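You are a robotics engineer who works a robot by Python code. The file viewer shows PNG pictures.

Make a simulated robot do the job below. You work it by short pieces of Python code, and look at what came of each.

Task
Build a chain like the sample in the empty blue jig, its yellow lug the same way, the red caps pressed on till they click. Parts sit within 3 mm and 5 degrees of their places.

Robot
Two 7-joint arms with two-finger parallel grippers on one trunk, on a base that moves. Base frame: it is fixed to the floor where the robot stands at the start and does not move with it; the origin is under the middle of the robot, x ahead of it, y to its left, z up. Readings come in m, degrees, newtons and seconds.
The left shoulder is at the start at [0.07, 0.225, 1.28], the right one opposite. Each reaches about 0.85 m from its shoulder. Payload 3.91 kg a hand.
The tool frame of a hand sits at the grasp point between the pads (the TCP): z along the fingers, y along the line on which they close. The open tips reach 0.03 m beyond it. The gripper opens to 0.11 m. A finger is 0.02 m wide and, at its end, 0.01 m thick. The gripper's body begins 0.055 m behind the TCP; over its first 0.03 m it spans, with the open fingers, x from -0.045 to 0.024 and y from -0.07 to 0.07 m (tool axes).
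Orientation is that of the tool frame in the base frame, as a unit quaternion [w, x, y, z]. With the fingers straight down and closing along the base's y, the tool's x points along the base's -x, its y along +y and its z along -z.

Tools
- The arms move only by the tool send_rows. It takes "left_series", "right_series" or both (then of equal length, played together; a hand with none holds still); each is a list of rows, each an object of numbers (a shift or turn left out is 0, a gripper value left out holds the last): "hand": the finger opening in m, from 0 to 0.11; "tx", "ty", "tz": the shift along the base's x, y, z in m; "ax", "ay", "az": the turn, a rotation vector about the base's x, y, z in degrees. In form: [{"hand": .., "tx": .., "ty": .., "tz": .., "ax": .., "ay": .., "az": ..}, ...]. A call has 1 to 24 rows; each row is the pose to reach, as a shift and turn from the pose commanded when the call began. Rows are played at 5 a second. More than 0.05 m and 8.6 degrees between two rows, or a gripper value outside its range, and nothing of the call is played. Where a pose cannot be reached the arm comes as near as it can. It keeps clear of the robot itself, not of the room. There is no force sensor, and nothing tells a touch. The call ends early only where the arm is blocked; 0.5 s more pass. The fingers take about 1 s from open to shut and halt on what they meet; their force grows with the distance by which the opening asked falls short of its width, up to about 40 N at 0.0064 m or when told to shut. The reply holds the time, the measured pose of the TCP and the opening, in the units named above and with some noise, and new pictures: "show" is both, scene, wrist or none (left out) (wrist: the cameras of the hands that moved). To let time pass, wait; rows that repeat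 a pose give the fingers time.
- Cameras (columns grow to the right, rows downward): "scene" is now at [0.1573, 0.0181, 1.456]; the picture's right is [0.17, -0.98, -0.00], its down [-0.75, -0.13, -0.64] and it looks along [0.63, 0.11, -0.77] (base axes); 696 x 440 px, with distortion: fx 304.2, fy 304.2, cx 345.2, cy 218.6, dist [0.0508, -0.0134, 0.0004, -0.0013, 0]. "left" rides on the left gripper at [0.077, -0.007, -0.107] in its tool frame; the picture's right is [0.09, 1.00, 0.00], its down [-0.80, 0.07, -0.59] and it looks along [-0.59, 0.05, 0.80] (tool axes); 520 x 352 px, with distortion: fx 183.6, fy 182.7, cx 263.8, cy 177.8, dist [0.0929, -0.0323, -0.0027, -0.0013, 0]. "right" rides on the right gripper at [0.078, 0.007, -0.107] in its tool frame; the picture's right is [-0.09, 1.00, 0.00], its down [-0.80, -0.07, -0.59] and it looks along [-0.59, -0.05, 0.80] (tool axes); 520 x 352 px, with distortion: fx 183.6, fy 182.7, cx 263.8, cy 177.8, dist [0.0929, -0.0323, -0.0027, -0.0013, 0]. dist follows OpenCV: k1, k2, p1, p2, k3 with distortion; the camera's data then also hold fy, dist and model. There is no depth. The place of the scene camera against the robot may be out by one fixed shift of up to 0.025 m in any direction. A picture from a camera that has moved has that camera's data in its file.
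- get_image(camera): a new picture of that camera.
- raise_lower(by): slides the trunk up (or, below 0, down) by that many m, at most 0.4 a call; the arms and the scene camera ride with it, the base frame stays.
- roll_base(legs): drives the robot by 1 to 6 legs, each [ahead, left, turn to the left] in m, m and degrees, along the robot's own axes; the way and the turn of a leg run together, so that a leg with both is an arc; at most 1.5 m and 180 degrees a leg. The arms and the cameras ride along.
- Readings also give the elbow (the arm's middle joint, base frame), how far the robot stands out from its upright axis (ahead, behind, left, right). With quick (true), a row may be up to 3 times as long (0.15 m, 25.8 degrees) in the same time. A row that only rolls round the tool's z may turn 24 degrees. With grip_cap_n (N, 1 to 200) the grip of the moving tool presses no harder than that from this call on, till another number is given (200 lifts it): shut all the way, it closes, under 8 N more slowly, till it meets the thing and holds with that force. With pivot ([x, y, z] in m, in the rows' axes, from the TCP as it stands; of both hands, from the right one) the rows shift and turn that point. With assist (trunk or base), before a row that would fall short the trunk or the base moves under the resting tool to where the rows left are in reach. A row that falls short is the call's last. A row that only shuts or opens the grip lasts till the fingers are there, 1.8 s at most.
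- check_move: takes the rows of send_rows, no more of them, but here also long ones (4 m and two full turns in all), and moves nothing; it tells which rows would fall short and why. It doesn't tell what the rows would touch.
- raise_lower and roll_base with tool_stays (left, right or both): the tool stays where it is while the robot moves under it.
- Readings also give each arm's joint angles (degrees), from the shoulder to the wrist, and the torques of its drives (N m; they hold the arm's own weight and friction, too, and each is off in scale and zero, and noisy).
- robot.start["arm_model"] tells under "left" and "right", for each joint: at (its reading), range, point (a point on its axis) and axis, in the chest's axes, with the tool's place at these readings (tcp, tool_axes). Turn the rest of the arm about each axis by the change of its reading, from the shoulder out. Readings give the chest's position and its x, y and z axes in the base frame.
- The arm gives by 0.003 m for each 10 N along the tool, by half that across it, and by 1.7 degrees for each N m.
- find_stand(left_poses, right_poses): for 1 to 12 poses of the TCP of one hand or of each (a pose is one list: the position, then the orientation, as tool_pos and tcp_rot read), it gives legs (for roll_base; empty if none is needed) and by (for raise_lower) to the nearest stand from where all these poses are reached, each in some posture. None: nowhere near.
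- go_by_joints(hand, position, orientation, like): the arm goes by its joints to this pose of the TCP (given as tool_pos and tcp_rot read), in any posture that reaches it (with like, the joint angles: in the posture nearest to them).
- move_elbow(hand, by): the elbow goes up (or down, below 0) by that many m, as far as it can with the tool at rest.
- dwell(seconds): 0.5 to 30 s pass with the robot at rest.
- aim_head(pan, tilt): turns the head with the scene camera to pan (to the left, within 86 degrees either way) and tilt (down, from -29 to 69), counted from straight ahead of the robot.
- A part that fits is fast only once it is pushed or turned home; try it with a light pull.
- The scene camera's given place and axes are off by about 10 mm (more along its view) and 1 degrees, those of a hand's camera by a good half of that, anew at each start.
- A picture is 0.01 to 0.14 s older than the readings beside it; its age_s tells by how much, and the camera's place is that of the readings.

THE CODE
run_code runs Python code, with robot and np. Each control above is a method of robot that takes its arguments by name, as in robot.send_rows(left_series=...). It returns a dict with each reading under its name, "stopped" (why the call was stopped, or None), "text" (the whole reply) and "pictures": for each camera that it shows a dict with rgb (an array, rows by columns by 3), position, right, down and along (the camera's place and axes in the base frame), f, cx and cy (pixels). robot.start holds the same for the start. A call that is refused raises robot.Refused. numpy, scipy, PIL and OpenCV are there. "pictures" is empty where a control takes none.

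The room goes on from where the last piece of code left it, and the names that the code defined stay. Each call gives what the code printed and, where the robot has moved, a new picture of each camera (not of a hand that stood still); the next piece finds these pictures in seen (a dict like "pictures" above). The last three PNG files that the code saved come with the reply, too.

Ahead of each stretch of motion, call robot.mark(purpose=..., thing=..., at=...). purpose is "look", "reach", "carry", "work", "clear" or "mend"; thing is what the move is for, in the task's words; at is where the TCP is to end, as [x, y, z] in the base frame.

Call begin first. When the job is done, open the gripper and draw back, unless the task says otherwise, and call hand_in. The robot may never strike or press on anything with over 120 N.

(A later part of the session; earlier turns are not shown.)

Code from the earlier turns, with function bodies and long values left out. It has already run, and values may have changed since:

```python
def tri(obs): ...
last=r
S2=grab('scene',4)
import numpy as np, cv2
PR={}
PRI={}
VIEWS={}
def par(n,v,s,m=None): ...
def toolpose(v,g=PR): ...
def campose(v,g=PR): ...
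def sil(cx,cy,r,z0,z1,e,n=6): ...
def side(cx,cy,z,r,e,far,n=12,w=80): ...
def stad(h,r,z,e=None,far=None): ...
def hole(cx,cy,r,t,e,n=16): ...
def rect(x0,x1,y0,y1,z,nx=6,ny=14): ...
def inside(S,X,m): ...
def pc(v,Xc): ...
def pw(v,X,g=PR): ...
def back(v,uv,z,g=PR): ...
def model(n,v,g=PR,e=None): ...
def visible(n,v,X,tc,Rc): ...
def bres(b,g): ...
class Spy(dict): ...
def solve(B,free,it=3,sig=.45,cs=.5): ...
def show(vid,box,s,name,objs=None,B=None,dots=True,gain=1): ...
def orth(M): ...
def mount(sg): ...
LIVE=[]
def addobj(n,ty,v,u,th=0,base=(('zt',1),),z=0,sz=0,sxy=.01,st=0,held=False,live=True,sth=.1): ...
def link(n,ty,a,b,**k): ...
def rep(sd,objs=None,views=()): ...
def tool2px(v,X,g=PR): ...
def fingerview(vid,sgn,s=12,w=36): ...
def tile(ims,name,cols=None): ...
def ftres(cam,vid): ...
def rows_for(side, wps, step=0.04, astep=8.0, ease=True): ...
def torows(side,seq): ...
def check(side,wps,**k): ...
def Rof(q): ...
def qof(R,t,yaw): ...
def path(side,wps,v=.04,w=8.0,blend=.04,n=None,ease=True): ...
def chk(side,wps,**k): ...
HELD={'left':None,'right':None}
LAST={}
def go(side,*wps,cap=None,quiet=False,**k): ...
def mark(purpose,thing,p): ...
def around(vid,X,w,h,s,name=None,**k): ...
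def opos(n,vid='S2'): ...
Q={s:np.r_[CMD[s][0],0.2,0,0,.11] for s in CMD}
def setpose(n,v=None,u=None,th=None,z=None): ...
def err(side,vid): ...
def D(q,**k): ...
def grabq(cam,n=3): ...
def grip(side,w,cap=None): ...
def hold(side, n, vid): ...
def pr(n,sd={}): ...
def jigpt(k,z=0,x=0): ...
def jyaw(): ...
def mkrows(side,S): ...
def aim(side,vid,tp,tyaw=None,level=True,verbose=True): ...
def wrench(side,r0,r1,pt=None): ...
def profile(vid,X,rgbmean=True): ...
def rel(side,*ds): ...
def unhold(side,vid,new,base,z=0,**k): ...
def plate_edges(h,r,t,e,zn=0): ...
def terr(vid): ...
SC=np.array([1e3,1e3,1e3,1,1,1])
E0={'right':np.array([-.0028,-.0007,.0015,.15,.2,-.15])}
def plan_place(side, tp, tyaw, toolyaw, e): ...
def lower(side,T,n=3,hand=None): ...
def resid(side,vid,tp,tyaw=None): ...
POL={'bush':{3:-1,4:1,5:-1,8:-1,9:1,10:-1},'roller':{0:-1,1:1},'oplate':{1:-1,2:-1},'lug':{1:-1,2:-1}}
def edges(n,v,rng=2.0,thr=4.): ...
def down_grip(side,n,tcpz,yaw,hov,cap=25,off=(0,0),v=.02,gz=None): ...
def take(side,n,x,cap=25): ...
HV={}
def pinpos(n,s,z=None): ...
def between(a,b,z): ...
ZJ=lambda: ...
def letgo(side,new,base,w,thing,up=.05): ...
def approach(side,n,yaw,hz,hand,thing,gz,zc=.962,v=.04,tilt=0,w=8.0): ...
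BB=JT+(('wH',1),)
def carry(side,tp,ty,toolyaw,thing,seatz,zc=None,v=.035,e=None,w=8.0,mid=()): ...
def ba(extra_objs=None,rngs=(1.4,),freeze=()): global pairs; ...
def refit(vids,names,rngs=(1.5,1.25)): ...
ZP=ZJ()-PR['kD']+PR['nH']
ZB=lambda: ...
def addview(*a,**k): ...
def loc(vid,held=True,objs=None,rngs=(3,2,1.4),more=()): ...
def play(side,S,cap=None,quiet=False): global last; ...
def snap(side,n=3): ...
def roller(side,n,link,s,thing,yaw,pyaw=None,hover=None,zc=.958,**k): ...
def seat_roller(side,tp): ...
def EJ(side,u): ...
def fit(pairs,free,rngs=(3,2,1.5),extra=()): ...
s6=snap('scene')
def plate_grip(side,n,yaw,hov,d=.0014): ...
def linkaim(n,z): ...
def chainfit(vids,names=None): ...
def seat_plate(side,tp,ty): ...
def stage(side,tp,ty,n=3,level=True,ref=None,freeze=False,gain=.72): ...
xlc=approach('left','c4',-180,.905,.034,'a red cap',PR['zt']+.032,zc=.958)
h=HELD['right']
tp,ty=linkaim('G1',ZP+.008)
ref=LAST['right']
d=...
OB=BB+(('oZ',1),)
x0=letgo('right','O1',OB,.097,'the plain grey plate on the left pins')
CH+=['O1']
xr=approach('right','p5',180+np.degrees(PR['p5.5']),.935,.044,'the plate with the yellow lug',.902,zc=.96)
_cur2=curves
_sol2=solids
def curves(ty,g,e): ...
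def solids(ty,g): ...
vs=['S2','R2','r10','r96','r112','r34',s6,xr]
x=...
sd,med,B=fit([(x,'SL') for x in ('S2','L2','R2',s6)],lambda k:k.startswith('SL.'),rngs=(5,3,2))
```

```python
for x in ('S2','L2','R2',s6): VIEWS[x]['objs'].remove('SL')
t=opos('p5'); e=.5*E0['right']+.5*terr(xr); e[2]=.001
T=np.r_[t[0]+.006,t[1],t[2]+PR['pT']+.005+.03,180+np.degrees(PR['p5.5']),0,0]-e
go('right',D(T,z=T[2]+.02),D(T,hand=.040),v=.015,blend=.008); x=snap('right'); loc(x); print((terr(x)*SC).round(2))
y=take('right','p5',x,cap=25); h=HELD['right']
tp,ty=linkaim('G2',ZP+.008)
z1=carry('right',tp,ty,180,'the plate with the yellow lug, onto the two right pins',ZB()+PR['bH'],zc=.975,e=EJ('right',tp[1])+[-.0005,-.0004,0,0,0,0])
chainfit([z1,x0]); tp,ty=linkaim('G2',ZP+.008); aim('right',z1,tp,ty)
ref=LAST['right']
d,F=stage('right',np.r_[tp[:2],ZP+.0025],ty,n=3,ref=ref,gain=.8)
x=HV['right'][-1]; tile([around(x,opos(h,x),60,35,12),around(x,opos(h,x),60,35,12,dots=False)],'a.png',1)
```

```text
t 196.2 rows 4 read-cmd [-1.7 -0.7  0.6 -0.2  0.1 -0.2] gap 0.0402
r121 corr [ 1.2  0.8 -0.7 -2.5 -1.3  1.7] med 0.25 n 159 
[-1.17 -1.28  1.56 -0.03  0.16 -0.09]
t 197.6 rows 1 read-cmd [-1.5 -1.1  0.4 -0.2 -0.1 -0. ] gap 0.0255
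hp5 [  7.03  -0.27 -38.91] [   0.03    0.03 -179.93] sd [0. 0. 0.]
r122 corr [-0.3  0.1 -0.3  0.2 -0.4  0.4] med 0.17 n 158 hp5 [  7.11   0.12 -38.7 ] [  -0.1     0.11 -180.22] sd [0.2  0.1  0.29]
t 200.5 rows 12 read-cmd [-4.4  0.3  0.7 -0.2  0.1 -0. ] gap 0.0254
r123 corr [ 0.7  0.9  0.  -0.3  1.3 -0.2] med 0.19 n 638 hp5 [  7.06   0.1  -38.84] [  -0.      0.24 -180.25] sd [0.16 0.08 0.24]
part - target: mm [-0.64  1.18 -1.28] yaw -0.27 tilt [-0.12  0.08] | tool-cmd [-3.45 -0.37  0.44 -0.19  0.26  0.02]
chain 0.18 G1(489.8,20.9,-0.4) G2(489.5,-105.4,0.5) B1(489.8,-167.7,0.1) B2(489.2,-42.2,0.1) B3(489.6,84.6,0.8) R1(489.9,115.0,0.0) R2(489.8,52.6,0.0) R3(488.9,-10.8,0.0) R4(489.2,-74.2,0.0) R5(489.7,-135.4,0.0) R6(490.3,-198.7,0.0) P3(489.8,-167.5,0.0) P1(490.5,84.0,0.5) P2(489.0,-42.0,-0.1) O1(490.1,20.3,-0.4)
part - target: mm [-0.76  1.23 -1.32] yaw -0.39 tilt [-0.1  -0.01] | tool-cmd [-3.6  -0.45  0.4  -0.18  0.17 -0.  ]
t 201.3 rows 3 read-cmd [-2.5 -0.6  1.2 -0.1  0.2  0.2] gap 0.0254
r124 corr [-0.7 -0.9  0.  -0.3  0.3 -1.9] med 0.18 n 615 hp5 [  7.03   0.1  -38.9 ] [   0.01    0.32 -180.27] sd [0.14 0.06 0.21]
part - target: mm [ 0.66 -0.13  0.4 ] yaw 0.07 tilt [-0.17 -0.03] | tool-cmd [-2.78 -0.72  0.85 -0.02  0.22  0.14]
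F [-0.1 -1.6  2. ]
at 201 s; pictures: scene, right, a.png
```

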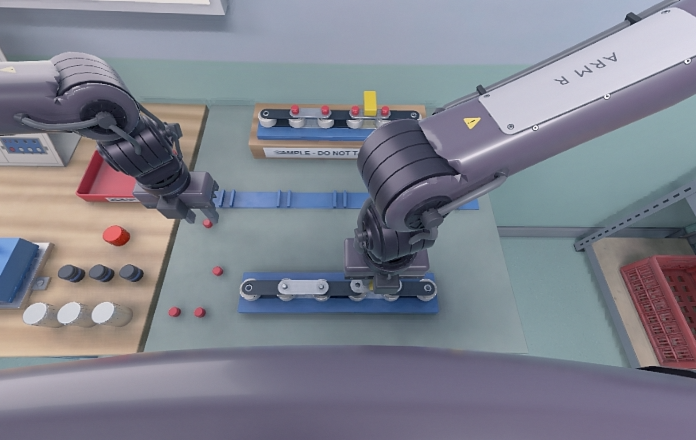

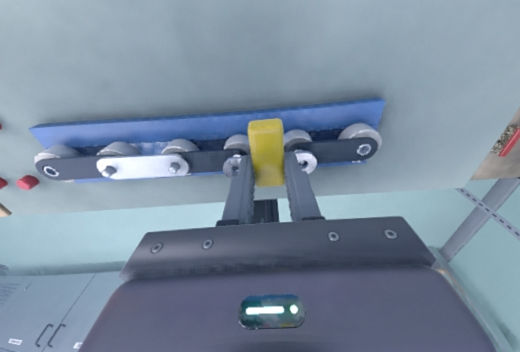

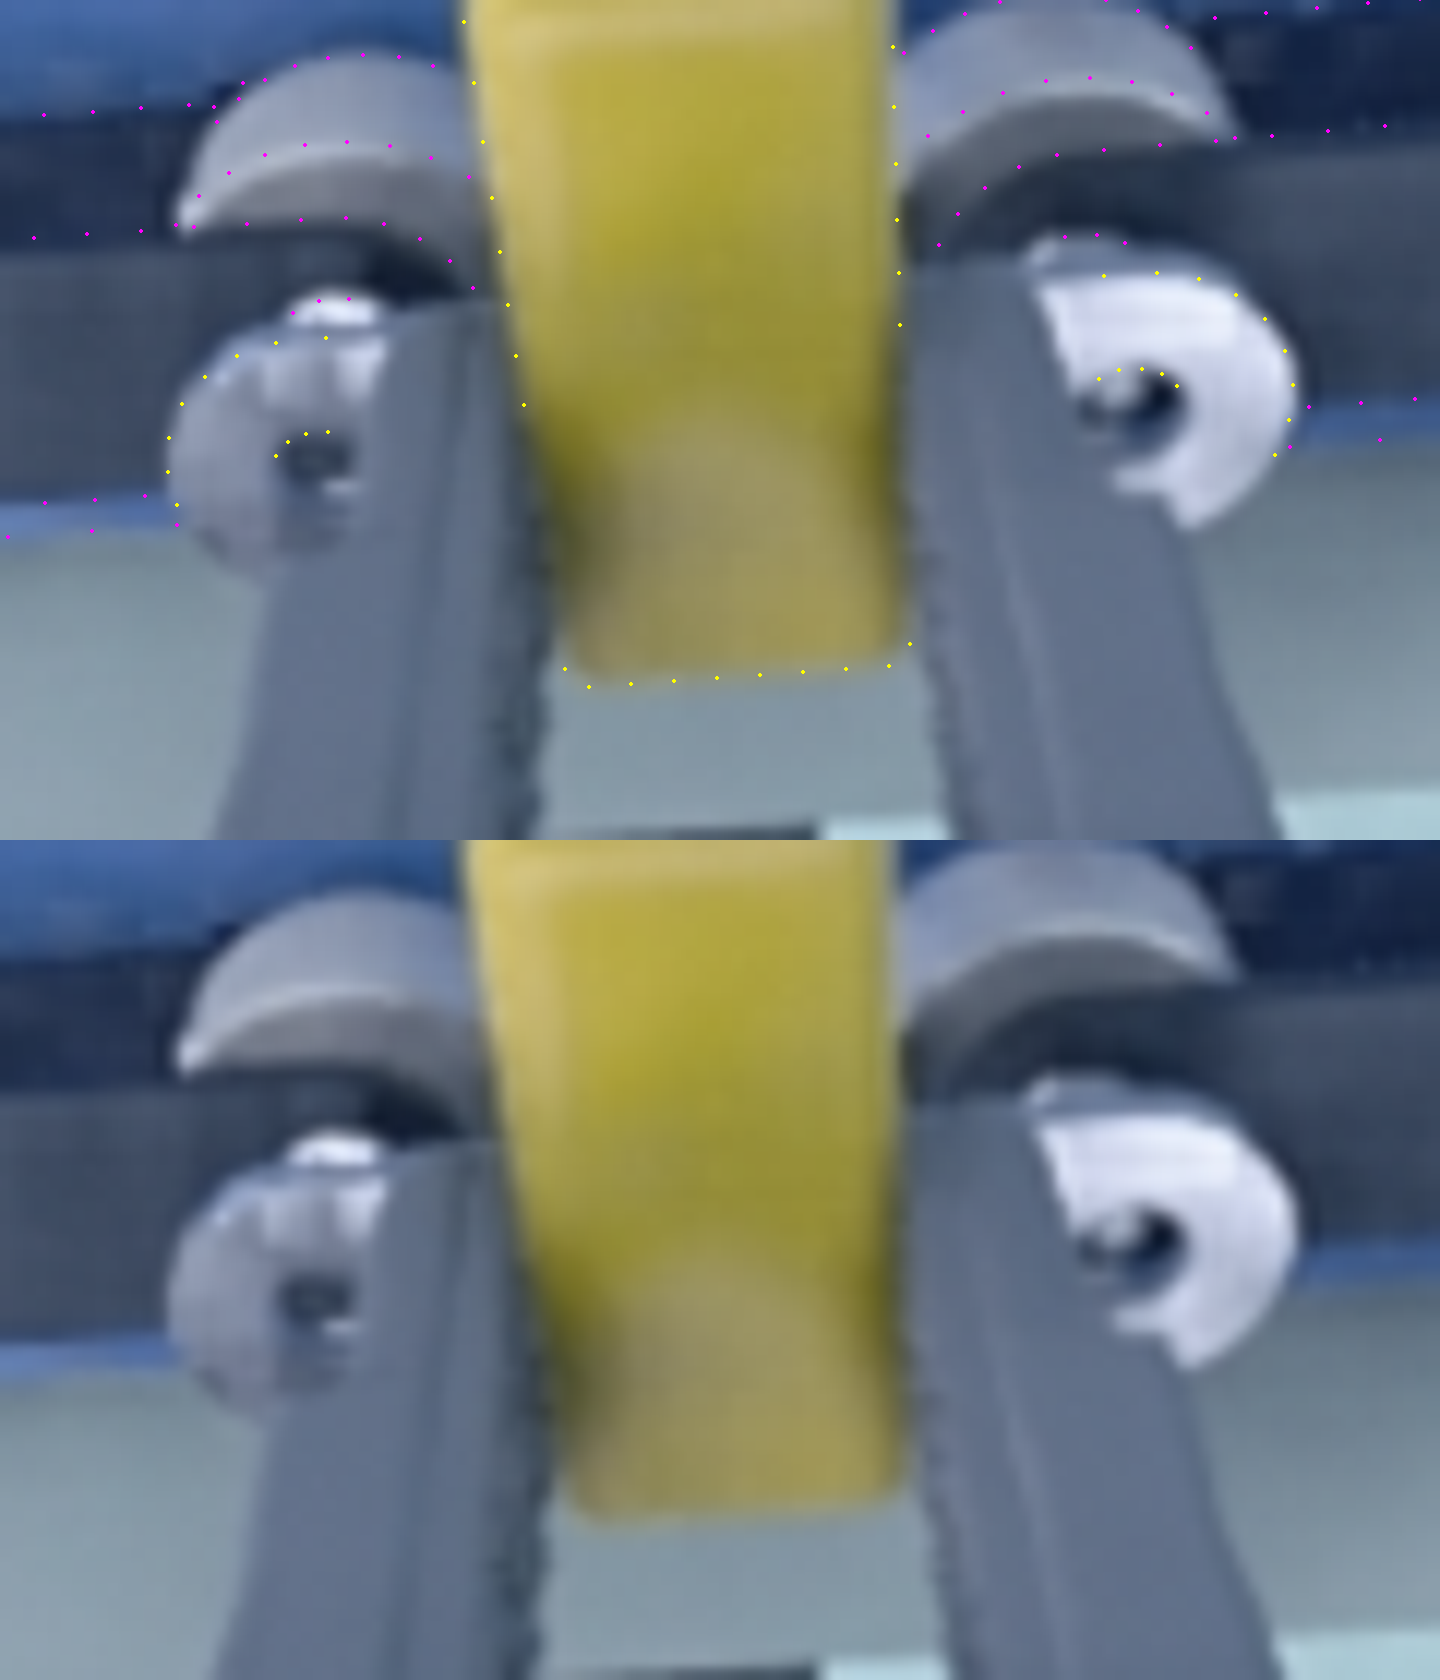

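```python
d,F=stage('right',np.r_[tp[:2],ZP-.0035],ty,n=4,ref=ref,gain=.7)
if d[2]<1.5:
    d,F=stage('right',np.r_[tp[:2],ZB()+.0272],ty,n=3,ref=ref)
x=HV['right'][-1]; around(x,opos(h,x),160,45,6,'a.png',dots=False)
```

```text
t 202.5 rows 4 read-cmd [-2.8 -0.3  1.7 -0.   0.2  0.3] gap 0.0254
r125 corr [ 0.2 -0.6  0.5  0.2  1.1  0.1] med 0.17 n 596 hp5 [  6.98   0.1  -38.92] [   0.07    0.39 -180.28] sd [0.12 0.06 0.18]
part - target: mm [ 0.06 -0.04  0.36] yaw 0.06 tilt [-0.22 -0.14] | tool-cmd [-3.01 -0.63  1.24  0.03  0.16  0.25]
F [-0.6  5.  -0.7]
t 203.4 rows 3 read-cmd [-1.8 -1.5  3.2  0.   0.1 -0. ] gap 0.0254
r126 corr [-1.5  0.3 -0.2 -0.5  0.6 -2.1] med 0.2 n 592 hp5 [  6.9    0.09 -39.14] [   0.37    0.45 -180.37] sd [0.13 0.06 0.19]
part - target: mm [ 0.01 -0.25  0.37] yaw -0.08 tilt [-0.05 -0.07] | tool-cmd [-3.08 -1.08  1.83  0.03  0.18 -0.06]
F [1.5 2.1 1.5]
at 203 s; pictures: scene, right, a.png
```

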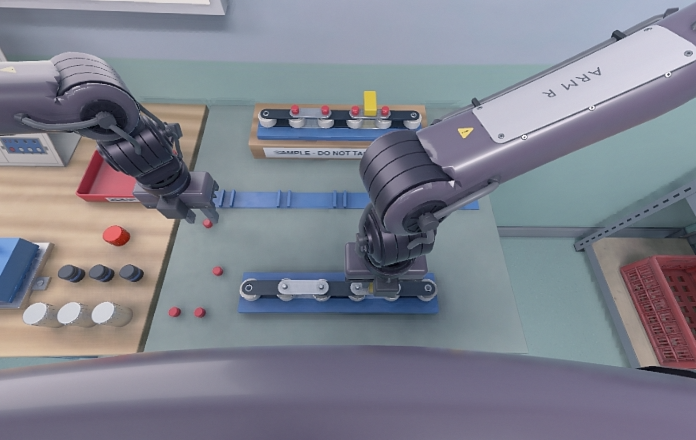

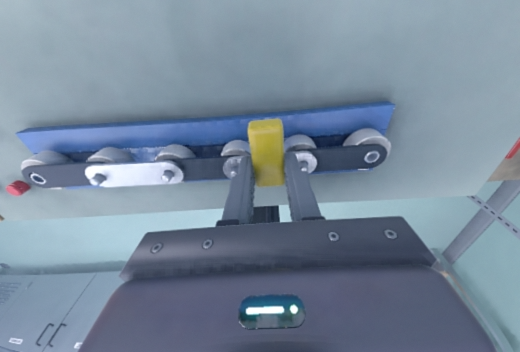

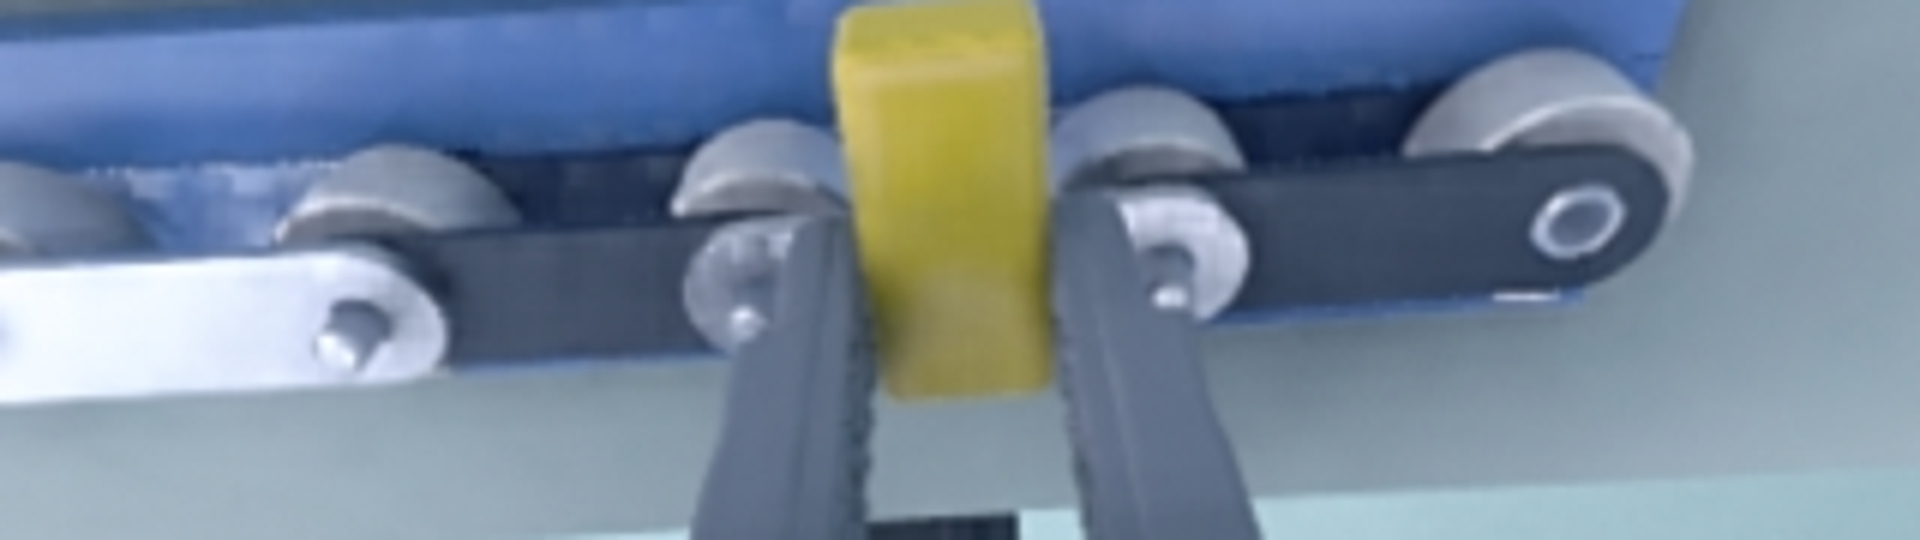

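```python
mark('clear','the plate with the yellow lug',(.57,-.345,1.04))
grip('right',.0325); unhold('right',HV['right'][-1],'O2',OB); x0=snap('right'); CH+=['O2']
go('right',dict(z=.995),dict(v=.57,u=-.345,z=1.04,hand=.08),blend=.03)
s7=snap('scene'); loc(s7,rngs=(2,1.4)); loc(x0)
PRI['oZ']=(.0275,.001)
sd,med,B=fit([(k,n) for k in (x0,s7,'r123','r124','r125','r126') for n in ('O1','O2') if n in VIEWS[k]['objs']],lambda k:k.startswith(('O1.','O2.')) or k=='oZ',rngs=(1.5,1.25)); pr('O1',sd); pr('O2',sd); print(PR['oZ'],sd['oZ'])
# sample: plate and caps
SV=['S2','L2','R2',s6,s7,'S0','S1']
p1_=tri([(S2,(130+1020/4-.5,40+276/4-.5),np.zeros(6))]) if False else None
def triv(obs):
    A=np.zeros((3,3)); b=np.zeros(3)
    for vid,uv in obs:
        t=campose(VIEWS[vid])[1]; d=back(VIEWS[vid],[uv],.8)[0]-t; d/=np.linalg.norm(d); M=np.eye(3)-np.outer(d,d); A+=M; b+=M@t
    return np.linalg.solve(A,b)
ct=triv([('S2',(130+900/4-.5,40+277/4-.5)),('L2',(311/3-.5,498/3-.5)),('R2',(100+961/4-.5,833/4-.5))]); print('cap top',ct)
setpose('SL',ct[0],ct[1]-.0315,0,z=ct[2]-.0114-.0035-PR['zt'])
for i,k in enumerate((-.063,0,.063,.126)): addobj('Sc%d'%i,'cap',ct[0],ct[1]+k,z=ct[2]-.0114-PR['zt'],sz=.005,live=False)
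SN=['SL']+['Sc%d'%i for i in range(4)]
for x in SV: VIEWS[x]['objs']+=SN
sd,med,B=fit([(x,n) for x in SV for n in SN],lambda k:k.split('.')[0] in SN,rngs=(3,2,1.5)); print(med)
for n in SN: pr(n,sd)
around('S2',opos('SL')+[.01,.03,.01],50,22,16,'b.png'); around('L2',opos('SL')+[.01,.03,.01],60,30,12,'c.png'); show(s7,(225,255,450,325),8,'a.png',dots=False)
```

```text
t 204.5 rows 1 read-cmd [-1.8 -1.7  2.7  0.   0.1 -0. ] gap 0.0321
t 207.7 rows 9 read-cmd [-1.3 -2.4  1.1  0.1  0.1 -0.2] gap 0.0802
s128 corr [-0.3 -0.4 -0.1  1.3 -0.4 -0.6] med 0.22 n 811 
r127 corr [ 0.2  0.5 -1.5  0.7 -1.2  0. ] med 0.21 n 587 
O1 [490.05  20.42   0.  ] [ 0.    0.   -0.41] sd [0.07 0.1  0.  ]
O2 [ 490.19 -105.65    0.  ] [0.   0.   0.42] sd [0.11 0.08 0.  ]
0.028280095311336396 0.00011487523443141745
cap top [ 0.8499 -0.073   0.9544]
0.21282214430319002
SL [ 848.39 -104.2    92.44] [ 0.   0.  -0.3] sd [0.23 0.15 0.19]
Sc0 [ 849.06 -135.67   96.25] [0. 0. 0.] sd [0.29 0.19 0.28]
Sc1 [849.15 -73.09  96.13] [0. 0. 0.] sd [0.29 0.18 0.27]
Sc2 [850.82 -10.01  94.49] [0. 0. 0.] sd [1.66 0.24 1.4 ]
Sc3 [852.39  53.35  93.28] [0. 0. 0.] sd [1.59 0.34 1.39]
at 208 s; pictures: scene, right, b.png, c.png, a.png
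```

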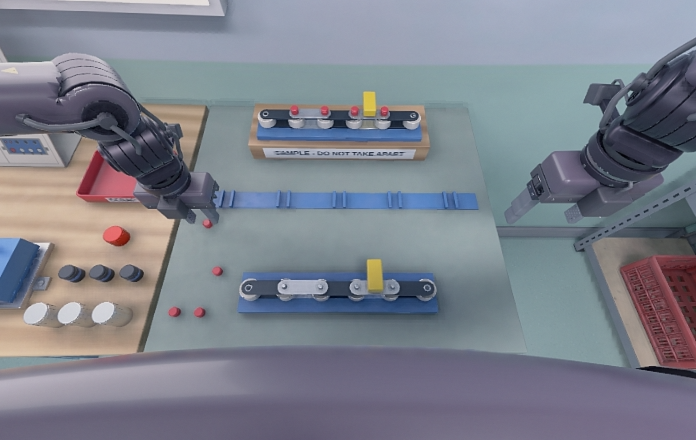

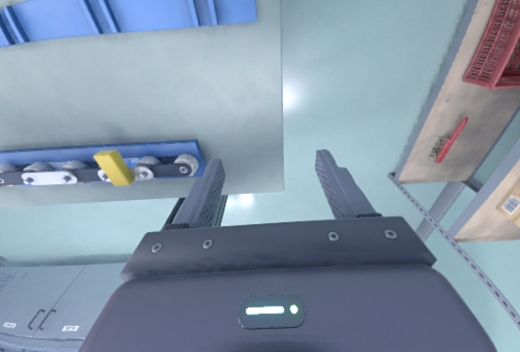

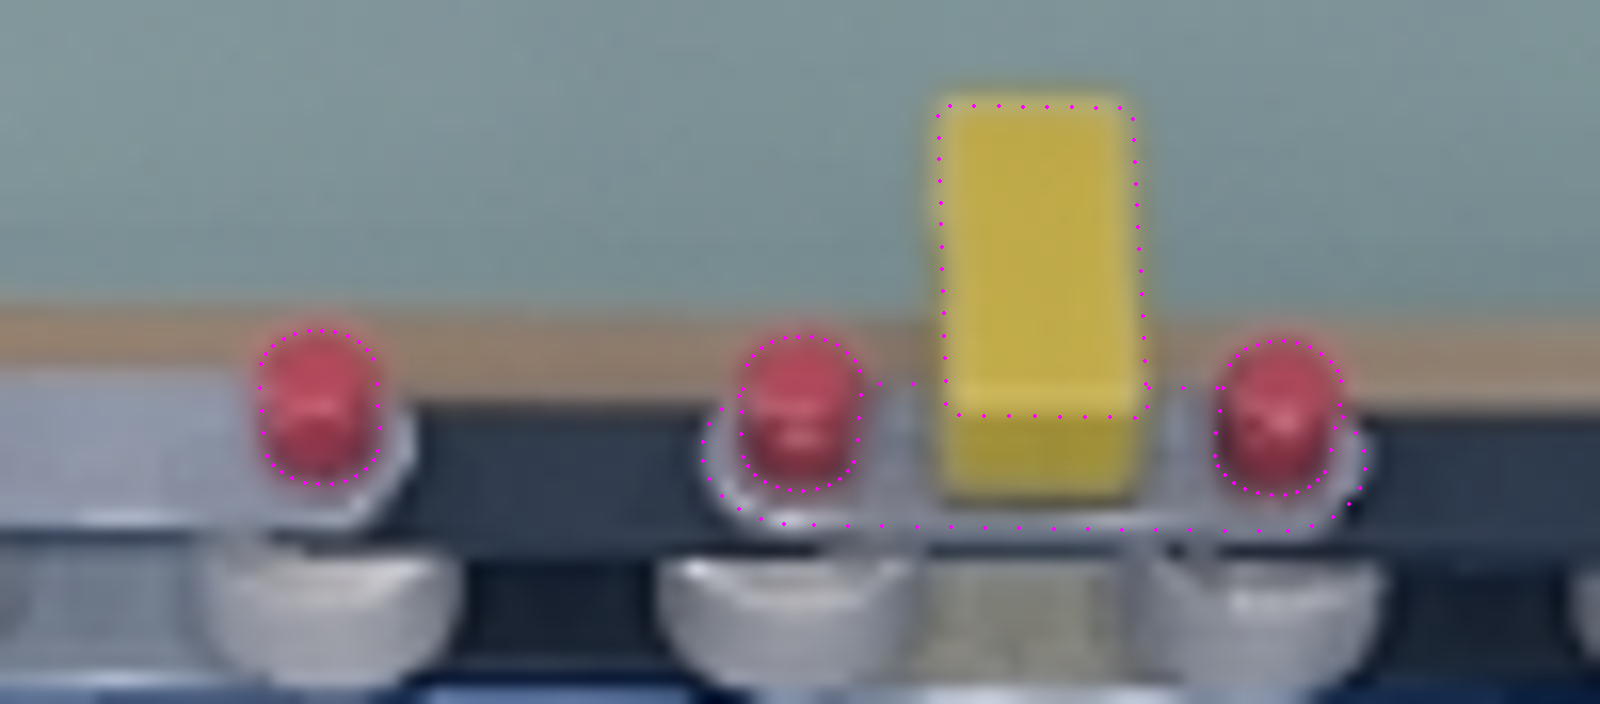

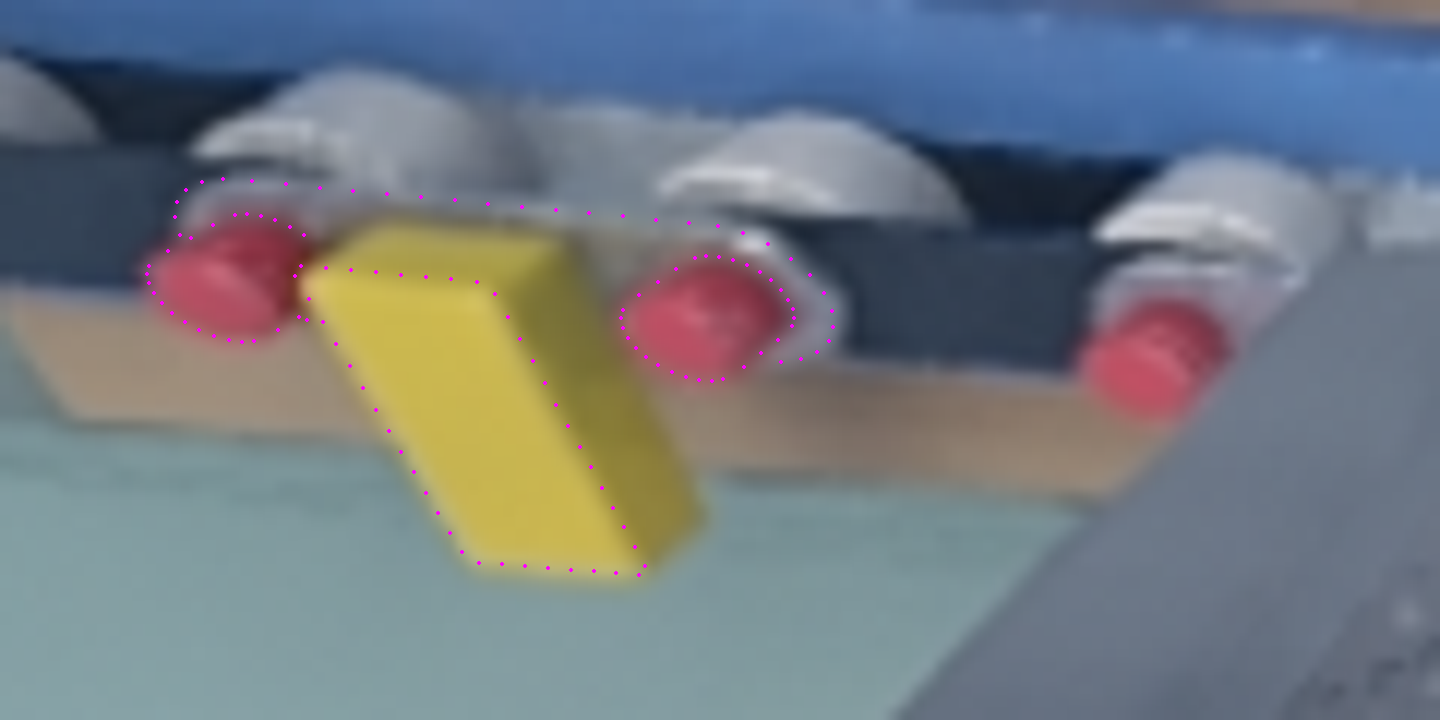

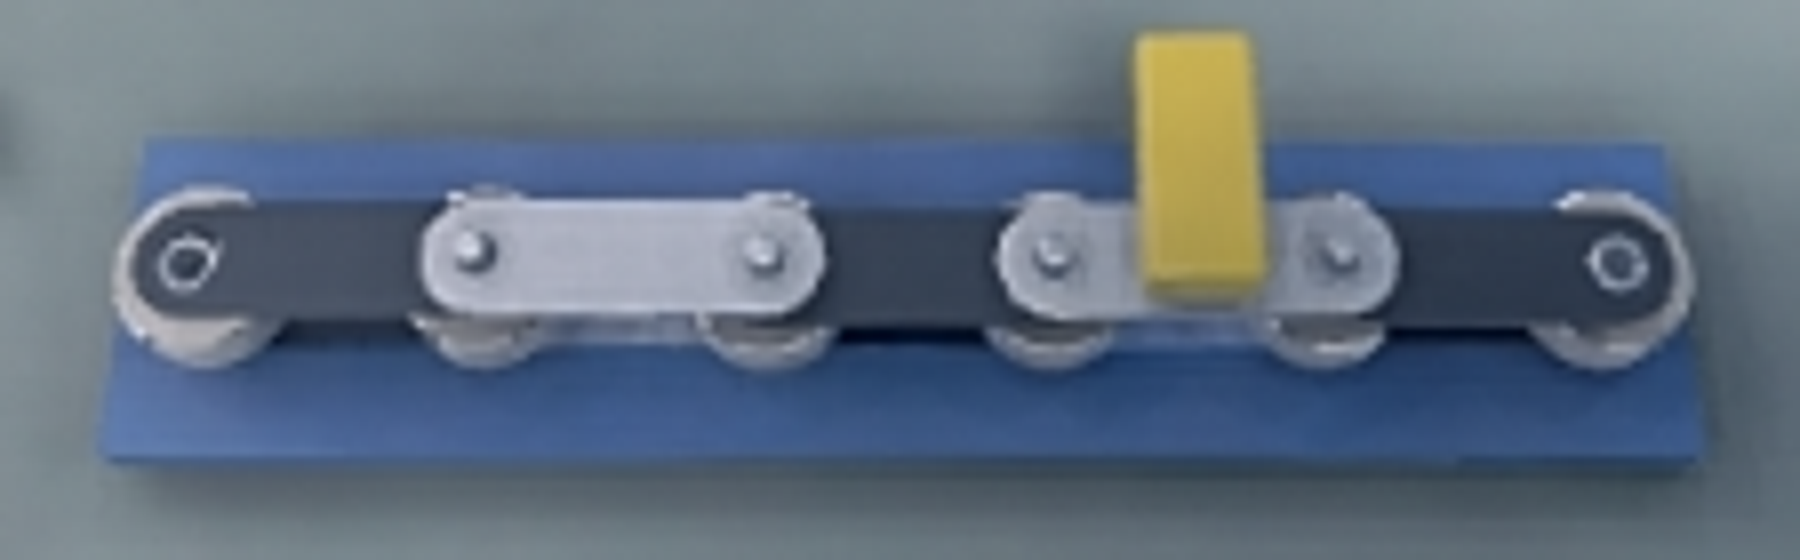

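```python
for x in SV: VIEWS[x]['objs']=[n for n in VIEWS[x]['objs'] if n not in SN]
par('cRt',.0068,.001); PRI['cH']=(.012,.001); PRI['cR']=(.008,.0005)
_cur3=curves
def curves(ty,g,e):
    if ty=='cap': return [side(0,0,g['cH'],g['cRt']+.0005,e,True),side(0,0,0,g['cR'],e,False)]+sil(0,0,g['cR'],0,g['cH']-.002,e,3)+[side(0,0,g['cH'],g['cRt'],e,False)]
    return _cur3(ty,g,e)
POL['cap']={4:1}
xl=snap('left'); loc(xl,objs=[n for n in LIVE if n!='c4'])
cv_=[k for k in VIEWS if k[0] in 'lr' and int(k[1:])>=39 and 'c3' in VIEWS[k]['objs']][::3]+['L0',xl,xlc]
sd,med,B=fit([(k,n) for k in cv_ for n in ('c1','c2','c3','c4') if n in VIEWS[k]['objs']],lambda k:k.split('.')[0] in('c1','c2','c3','c4','cH','cR','cRt'),rngs=(1.5,1.25)); print(med,[round(PR[k]*1e3,2) for k in('cH','cR','cRt')])
for n in('c1','c2','c3','c4'): pr(n,sd)
def cap_grip(n,yaw,hov):
    t=opos(n); e=.4*E0['left']+.6*terr(hov); e[3]=terr(hov)[3]
    T=np.r_[t[:2],t[2]+.03+.002,yaw,0,0]-e
    go('left',D(T,z=T[2]+.6*(Q['left'][2]-T[2])),D(T),v=.015,blend=.008); x=snap('left'); loc(x)
    Rt,tt=toolpose(VIEWS[x]); print('err',(terr(x)*SC).round(2),'tips above table',round((tt[2]-.03-t[2])*1e3,2))
    grip('left',0,cap=40); h=hold('left',n,x); pr(h)
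    for i,(m,s) in ((1,(-.0003,.0003)),(2,(PR[h+'.2'],.0004)),(3,(PR[h+'.3'],.002)),(4,(PR[h+'.4'],.002))): PRI['%s.%d'%(h,i)]=(m,s); PR['%s.%d'%(h,i)]=m
    y=snap('left'); loc(y); HV['left']=[y]; return y
mark('reach','a red cap',np.r_[opos('c4')[:2],PR['zt']+.032])
y=cap_grip('c4',-180,xl); h=HELD['left']
def cappt(n,s,z): 
    a=pinpos('G'+n,s,z); b=pinpos('O'+n,s,z); return .5*(a+b)
tp=cappt('1',-1,ZP+.008)
z1=carry('left',tp,None,-180,'a red cap, onto the second pin from the left',ZB()+.0316,zc=.968,e=EJ('left',tp[1])+[.0007,.0002,-.001,0,0,0])
chainfit([z1]); tp=cappt('1',-1,ZP+.008); aim('left',z1,tp)
tile([around(y,opos(h,y),40,25,12),around(z1,opos(h,z1)-[0,0,.005],40,25,12)],'a.png',2)
```

```text
l129 corr [ 0.4  0.1 -0.4  0.7 -0.4  0.7] med 0.18 n 60 
0.20091300401159937 [np.float64(11.81), np.float64(7.79), np.float64(6.6)]
c1 [456.47 248.95   0.  ] [0. 0. 0.] sd [0.05 0.05 0.  ]
c2 [455.22 205.21   0.  ] [0. 0. 0.] sd [0.04 0.05 0.  ]
c3 [530.27 188.6    0.  ] [0. 0. 0.] sd [0.03 0.04 0.  ]
c4 [630.31 227.42   0.  ] [0. 0. 0.] sd [0.06 0.06 0.  ]
t 209.3 rows 3 read-cmd [-2.1 -0.5  2.3  0.1 -0.1  0.2] gap 0.0344
l130 corr [ 0.1 -1.4 -0.8  0.4 -0.1 -0.9] med 0.24 n 62 
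err [-3.35 -1.14  1.45 -0.02 -0.02  0.25] tips above table 0.51
t 210.1 rows 1 read-cmd [-2.2 -0.7  2.8  0.1 -0.1  0.2] gap 0.0149
hc4 [ -0.4    0.35 -30.51] [-0.27 -0.05  0.  ] sd [0. 0. 0.]
l131 corr [ 0.1  0.4 -0.4  0.2 -0.1 -0.3] med 0.28 n 61 hc4 [ -0.64  -0.32 -30.6 ] [-0.28 -0.04  0.  ] sd [0.26 0.13 0.38]
t 213.0 rows 12 read-cmd [-1.6  0.5  1.8  0.1  0.  -0.1] gap 0.0149
l132 corr [-1.4 -0.2 -1.2  1.5 -2.2 -1.4] med 0.22 n 734 hc4 [ -0.68  -0.16 -30.65] [-0.28 -0.04  0.  ] sd [0.24 0.09 0.36]
part - target: mm [-1.35  0.75 -0.43] yaw -0.0 tilt [ 0.13 -0.11] | tool-cmd [-3.45 -0.96  1.62  0.1  -0.01 -0.22]
chain 0.19 G1(489.7,21.3,-0.5) G2(489.7,-105.3,0.7) B1(489.9,-168.1,0.3) B2(489.0,-42.2,0.1) B3(489.7,84.4,0.8) R1(489.8,114.9,0.0) R2(489.8,52.7,0.0) R3(488.9,-10.7,0.0) R4(489.2,-74.2,0.0) R5(489.7,-135.4,0.0) R6(490.3,-198.7,0.0) P3(489.9,-167.6,-0.1) P1(490.4,84.1,0.3) P2(489.1,-42.0,-0.3) O1(490.2,20.2,-0.3) O2(490.1,-105.7,1.2)
part - target: mm [-1.34  0.7  -0.4 ] yaw -0.0 tilt [ 0.11 -0.1 ] | tool-cmd [-3.42 -0.95  1.65  0.11 -0.   -0.21]
at 213 s; pictures: scene, left, a.png
```

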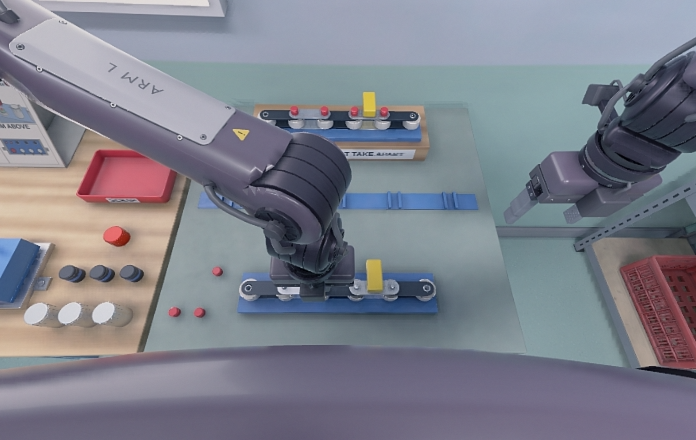

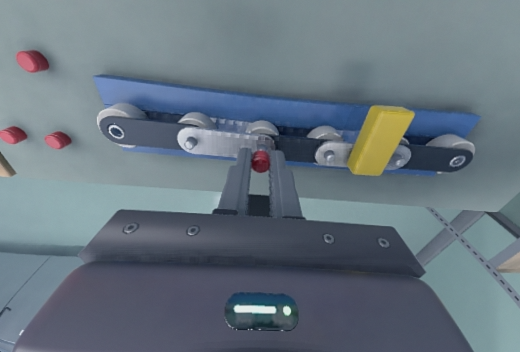

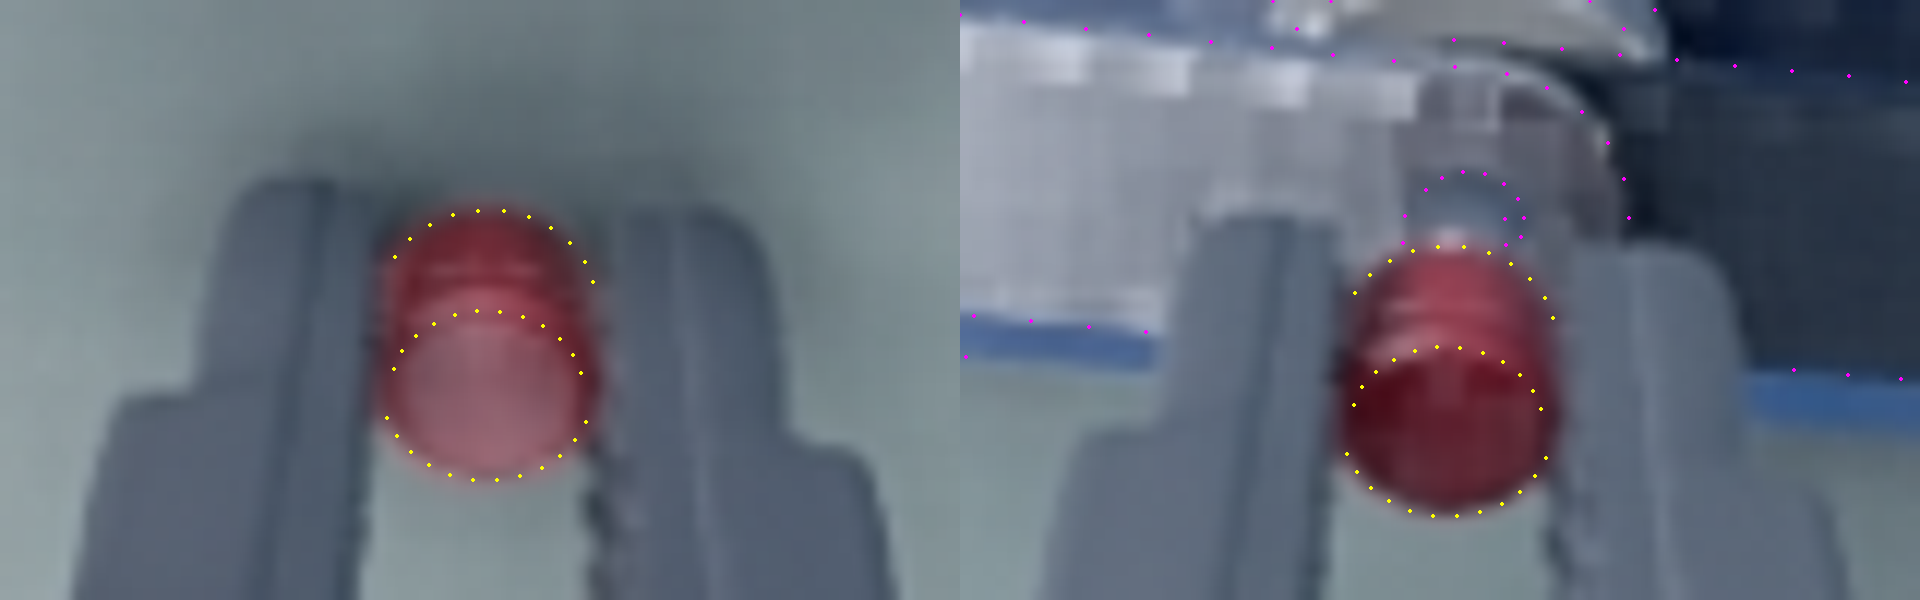

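```python
POL['cap']={}
ZO=lambda: ZB()+PR['oZ']+PR['pT']
ref=LAST['left']
d,F=stage('left',np.r_[tp[:2],ZP+.002],None,n=3,ref=ref,freeze=True); ref=LAST['left']
if abs(d[:2]).max()<1.0:
    d,F=stage('left',np.r_[tp[:2],ZP-.004],None,n=4,ref=ref,freeze=True)
    if d[2]<1.5:
        d,F=stage('left',np.r_[tp[:2],ZO()],None,n=3,ref=ref,freeze=True)
print(ZO(),ZP)
x=HV['left'][-1]; tile([around(x,opos(h,x),40,25,12),around(x,opos(h,x),40,25,12,dots=False)],'a.png',2)
```

```text
t 214.5 rows 3 read-cmd [-2.2 -1.3  1.2  0.1 -0.  -0.2] gap 0.0149
l133 corr [ 0.6 -0.8 -0.6  1.9 -2.  -0.7] med 0.2 n 689 
part - target: mm [ 0.44 -0.38 -0.22] yaw -0.0 tilt [ 0.15 -0.13] | tool-cmd [-2.66 -1.59  1.43  0.06 -0.11 -0.32]
F [-0.8  0.4 -3.7]
t 215.6 rows 4 read-cmd [-2.5 -0.1  2.9  0.3  0.   0. ] gap 0.0149
l134 corr [ 0.6 -0.3 -0.4  1.3 -3.2 -0.9] med 0.22 n 667 
part - target: mm [0.18 0.37 0.78] yaw -0.0 tilt [-0.29  0.05] | tool-cmd [-2.56 -0.94  2.21  0.03 -0.02  0.01]
F [-0.6  2.   0.4]
t 216.4 rows 3 read-cmd [-1.9 -1.5  6.1  0.3 -0.1 -0.3] gap 0.0149
l135 corr [-1.2 -0.6 -0.3  1.5 -1.  -1.1] med 0.2 n 666 
part - target: mm [ 0.2  -0.45  2.83] yaw -0.0 tilt [0.37 0.  ] | tool-cmd [-2.42 -1.73  5.04  0.01 -0.03 -0.44]
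F [ 0.8 -2.8  8.8]
0.8954766129533388 0.9038289680088957
at 216 s; pictures: scene, left, a.png
```

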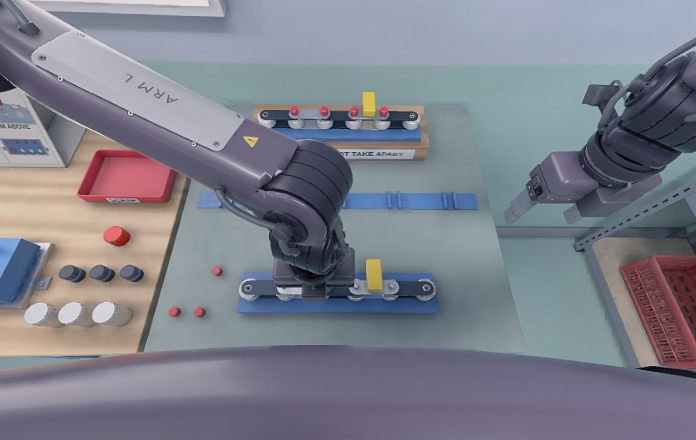

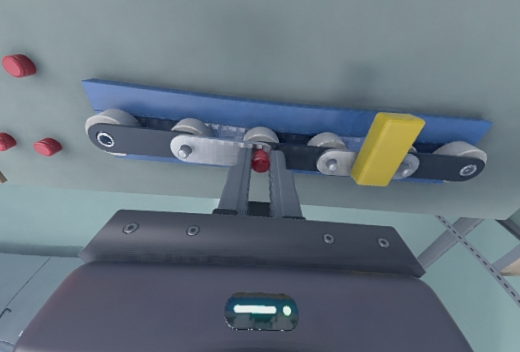

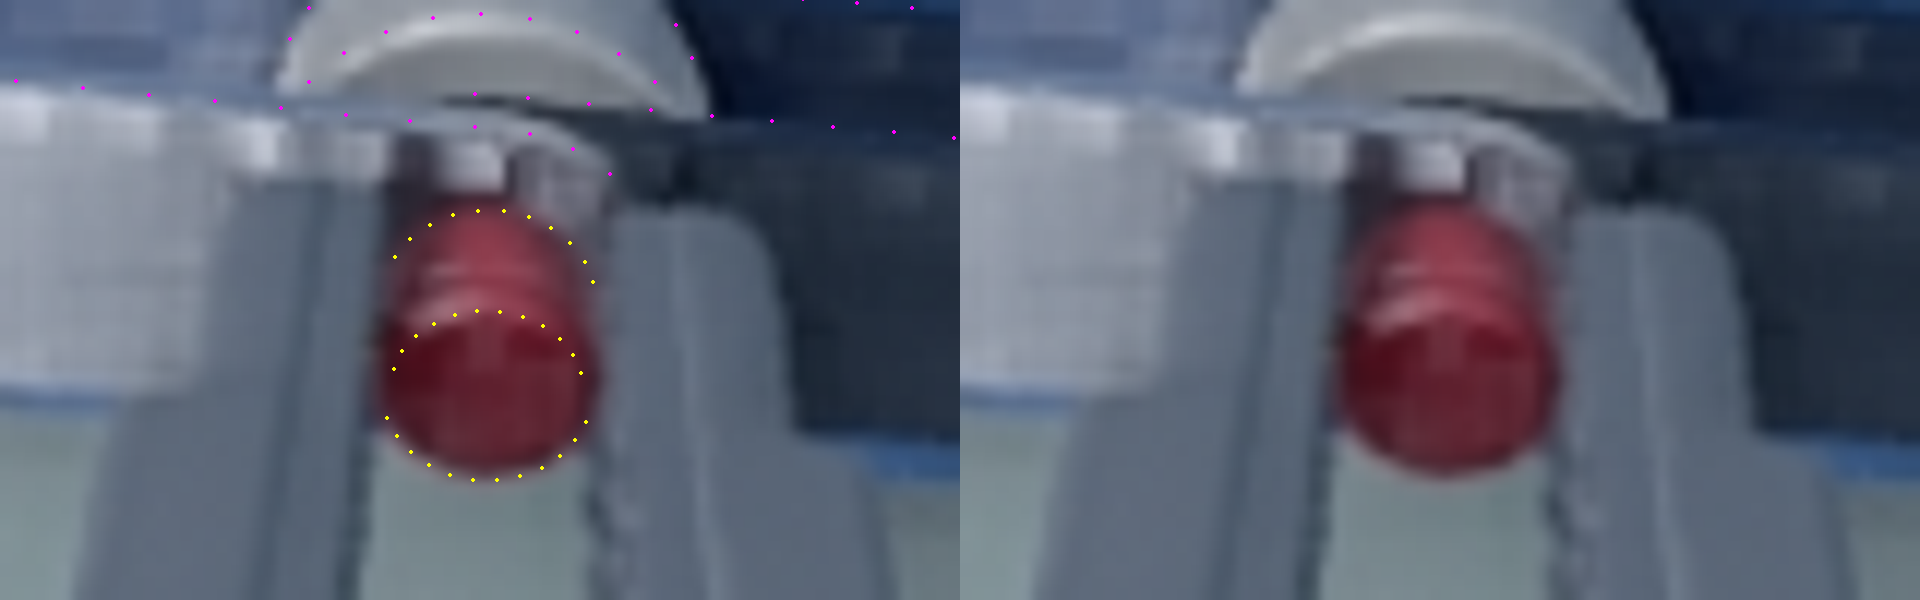

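```python
def push(dz,n=2,ref=None,show_=False):
    play('left',rel('left',*[(0,0,-dz*(i+1)/n) for i in range(n)])); F=wrench('left',ref,last)[0]
    x=snap('left'); loc(x,held=False); HV['left'].append(x); d=resid('left',x,np.r_[tp[:2],ZO()]); print('cap-seat',d.round(2),'F',F.round(1),'err',(terr(x)*SC).round(2)); return d,F
mark('work','the red cap, pressed on till it clicks',np.r_[tp[:2],ZO()+.0307])
d,F=push(4,2,ref)
x=HV['left'][-1]; tile([around(x,opos(h,x),40,25,12),around(x,opos(h,x),40,25,12,dots=False)],'a.png',2)
```

```text
t 217.0 rows 2 read-cmd [-1.4 -0.3  7.8  0.1 -0.2 -0.2] gap 0.0149
l136 corr [ 0.9 -0.1 -1.1  0.9 -0.5 -0.3] med 0.21 n 654 
cap-seat [-0.08 -0.19  1.82  0.  ] F [-1.5  1.8 19.1] err [-2.74 -1.43  8.03 -0.   -0.12 -0.36]
at 217 s; pictures: scene, a.png
```

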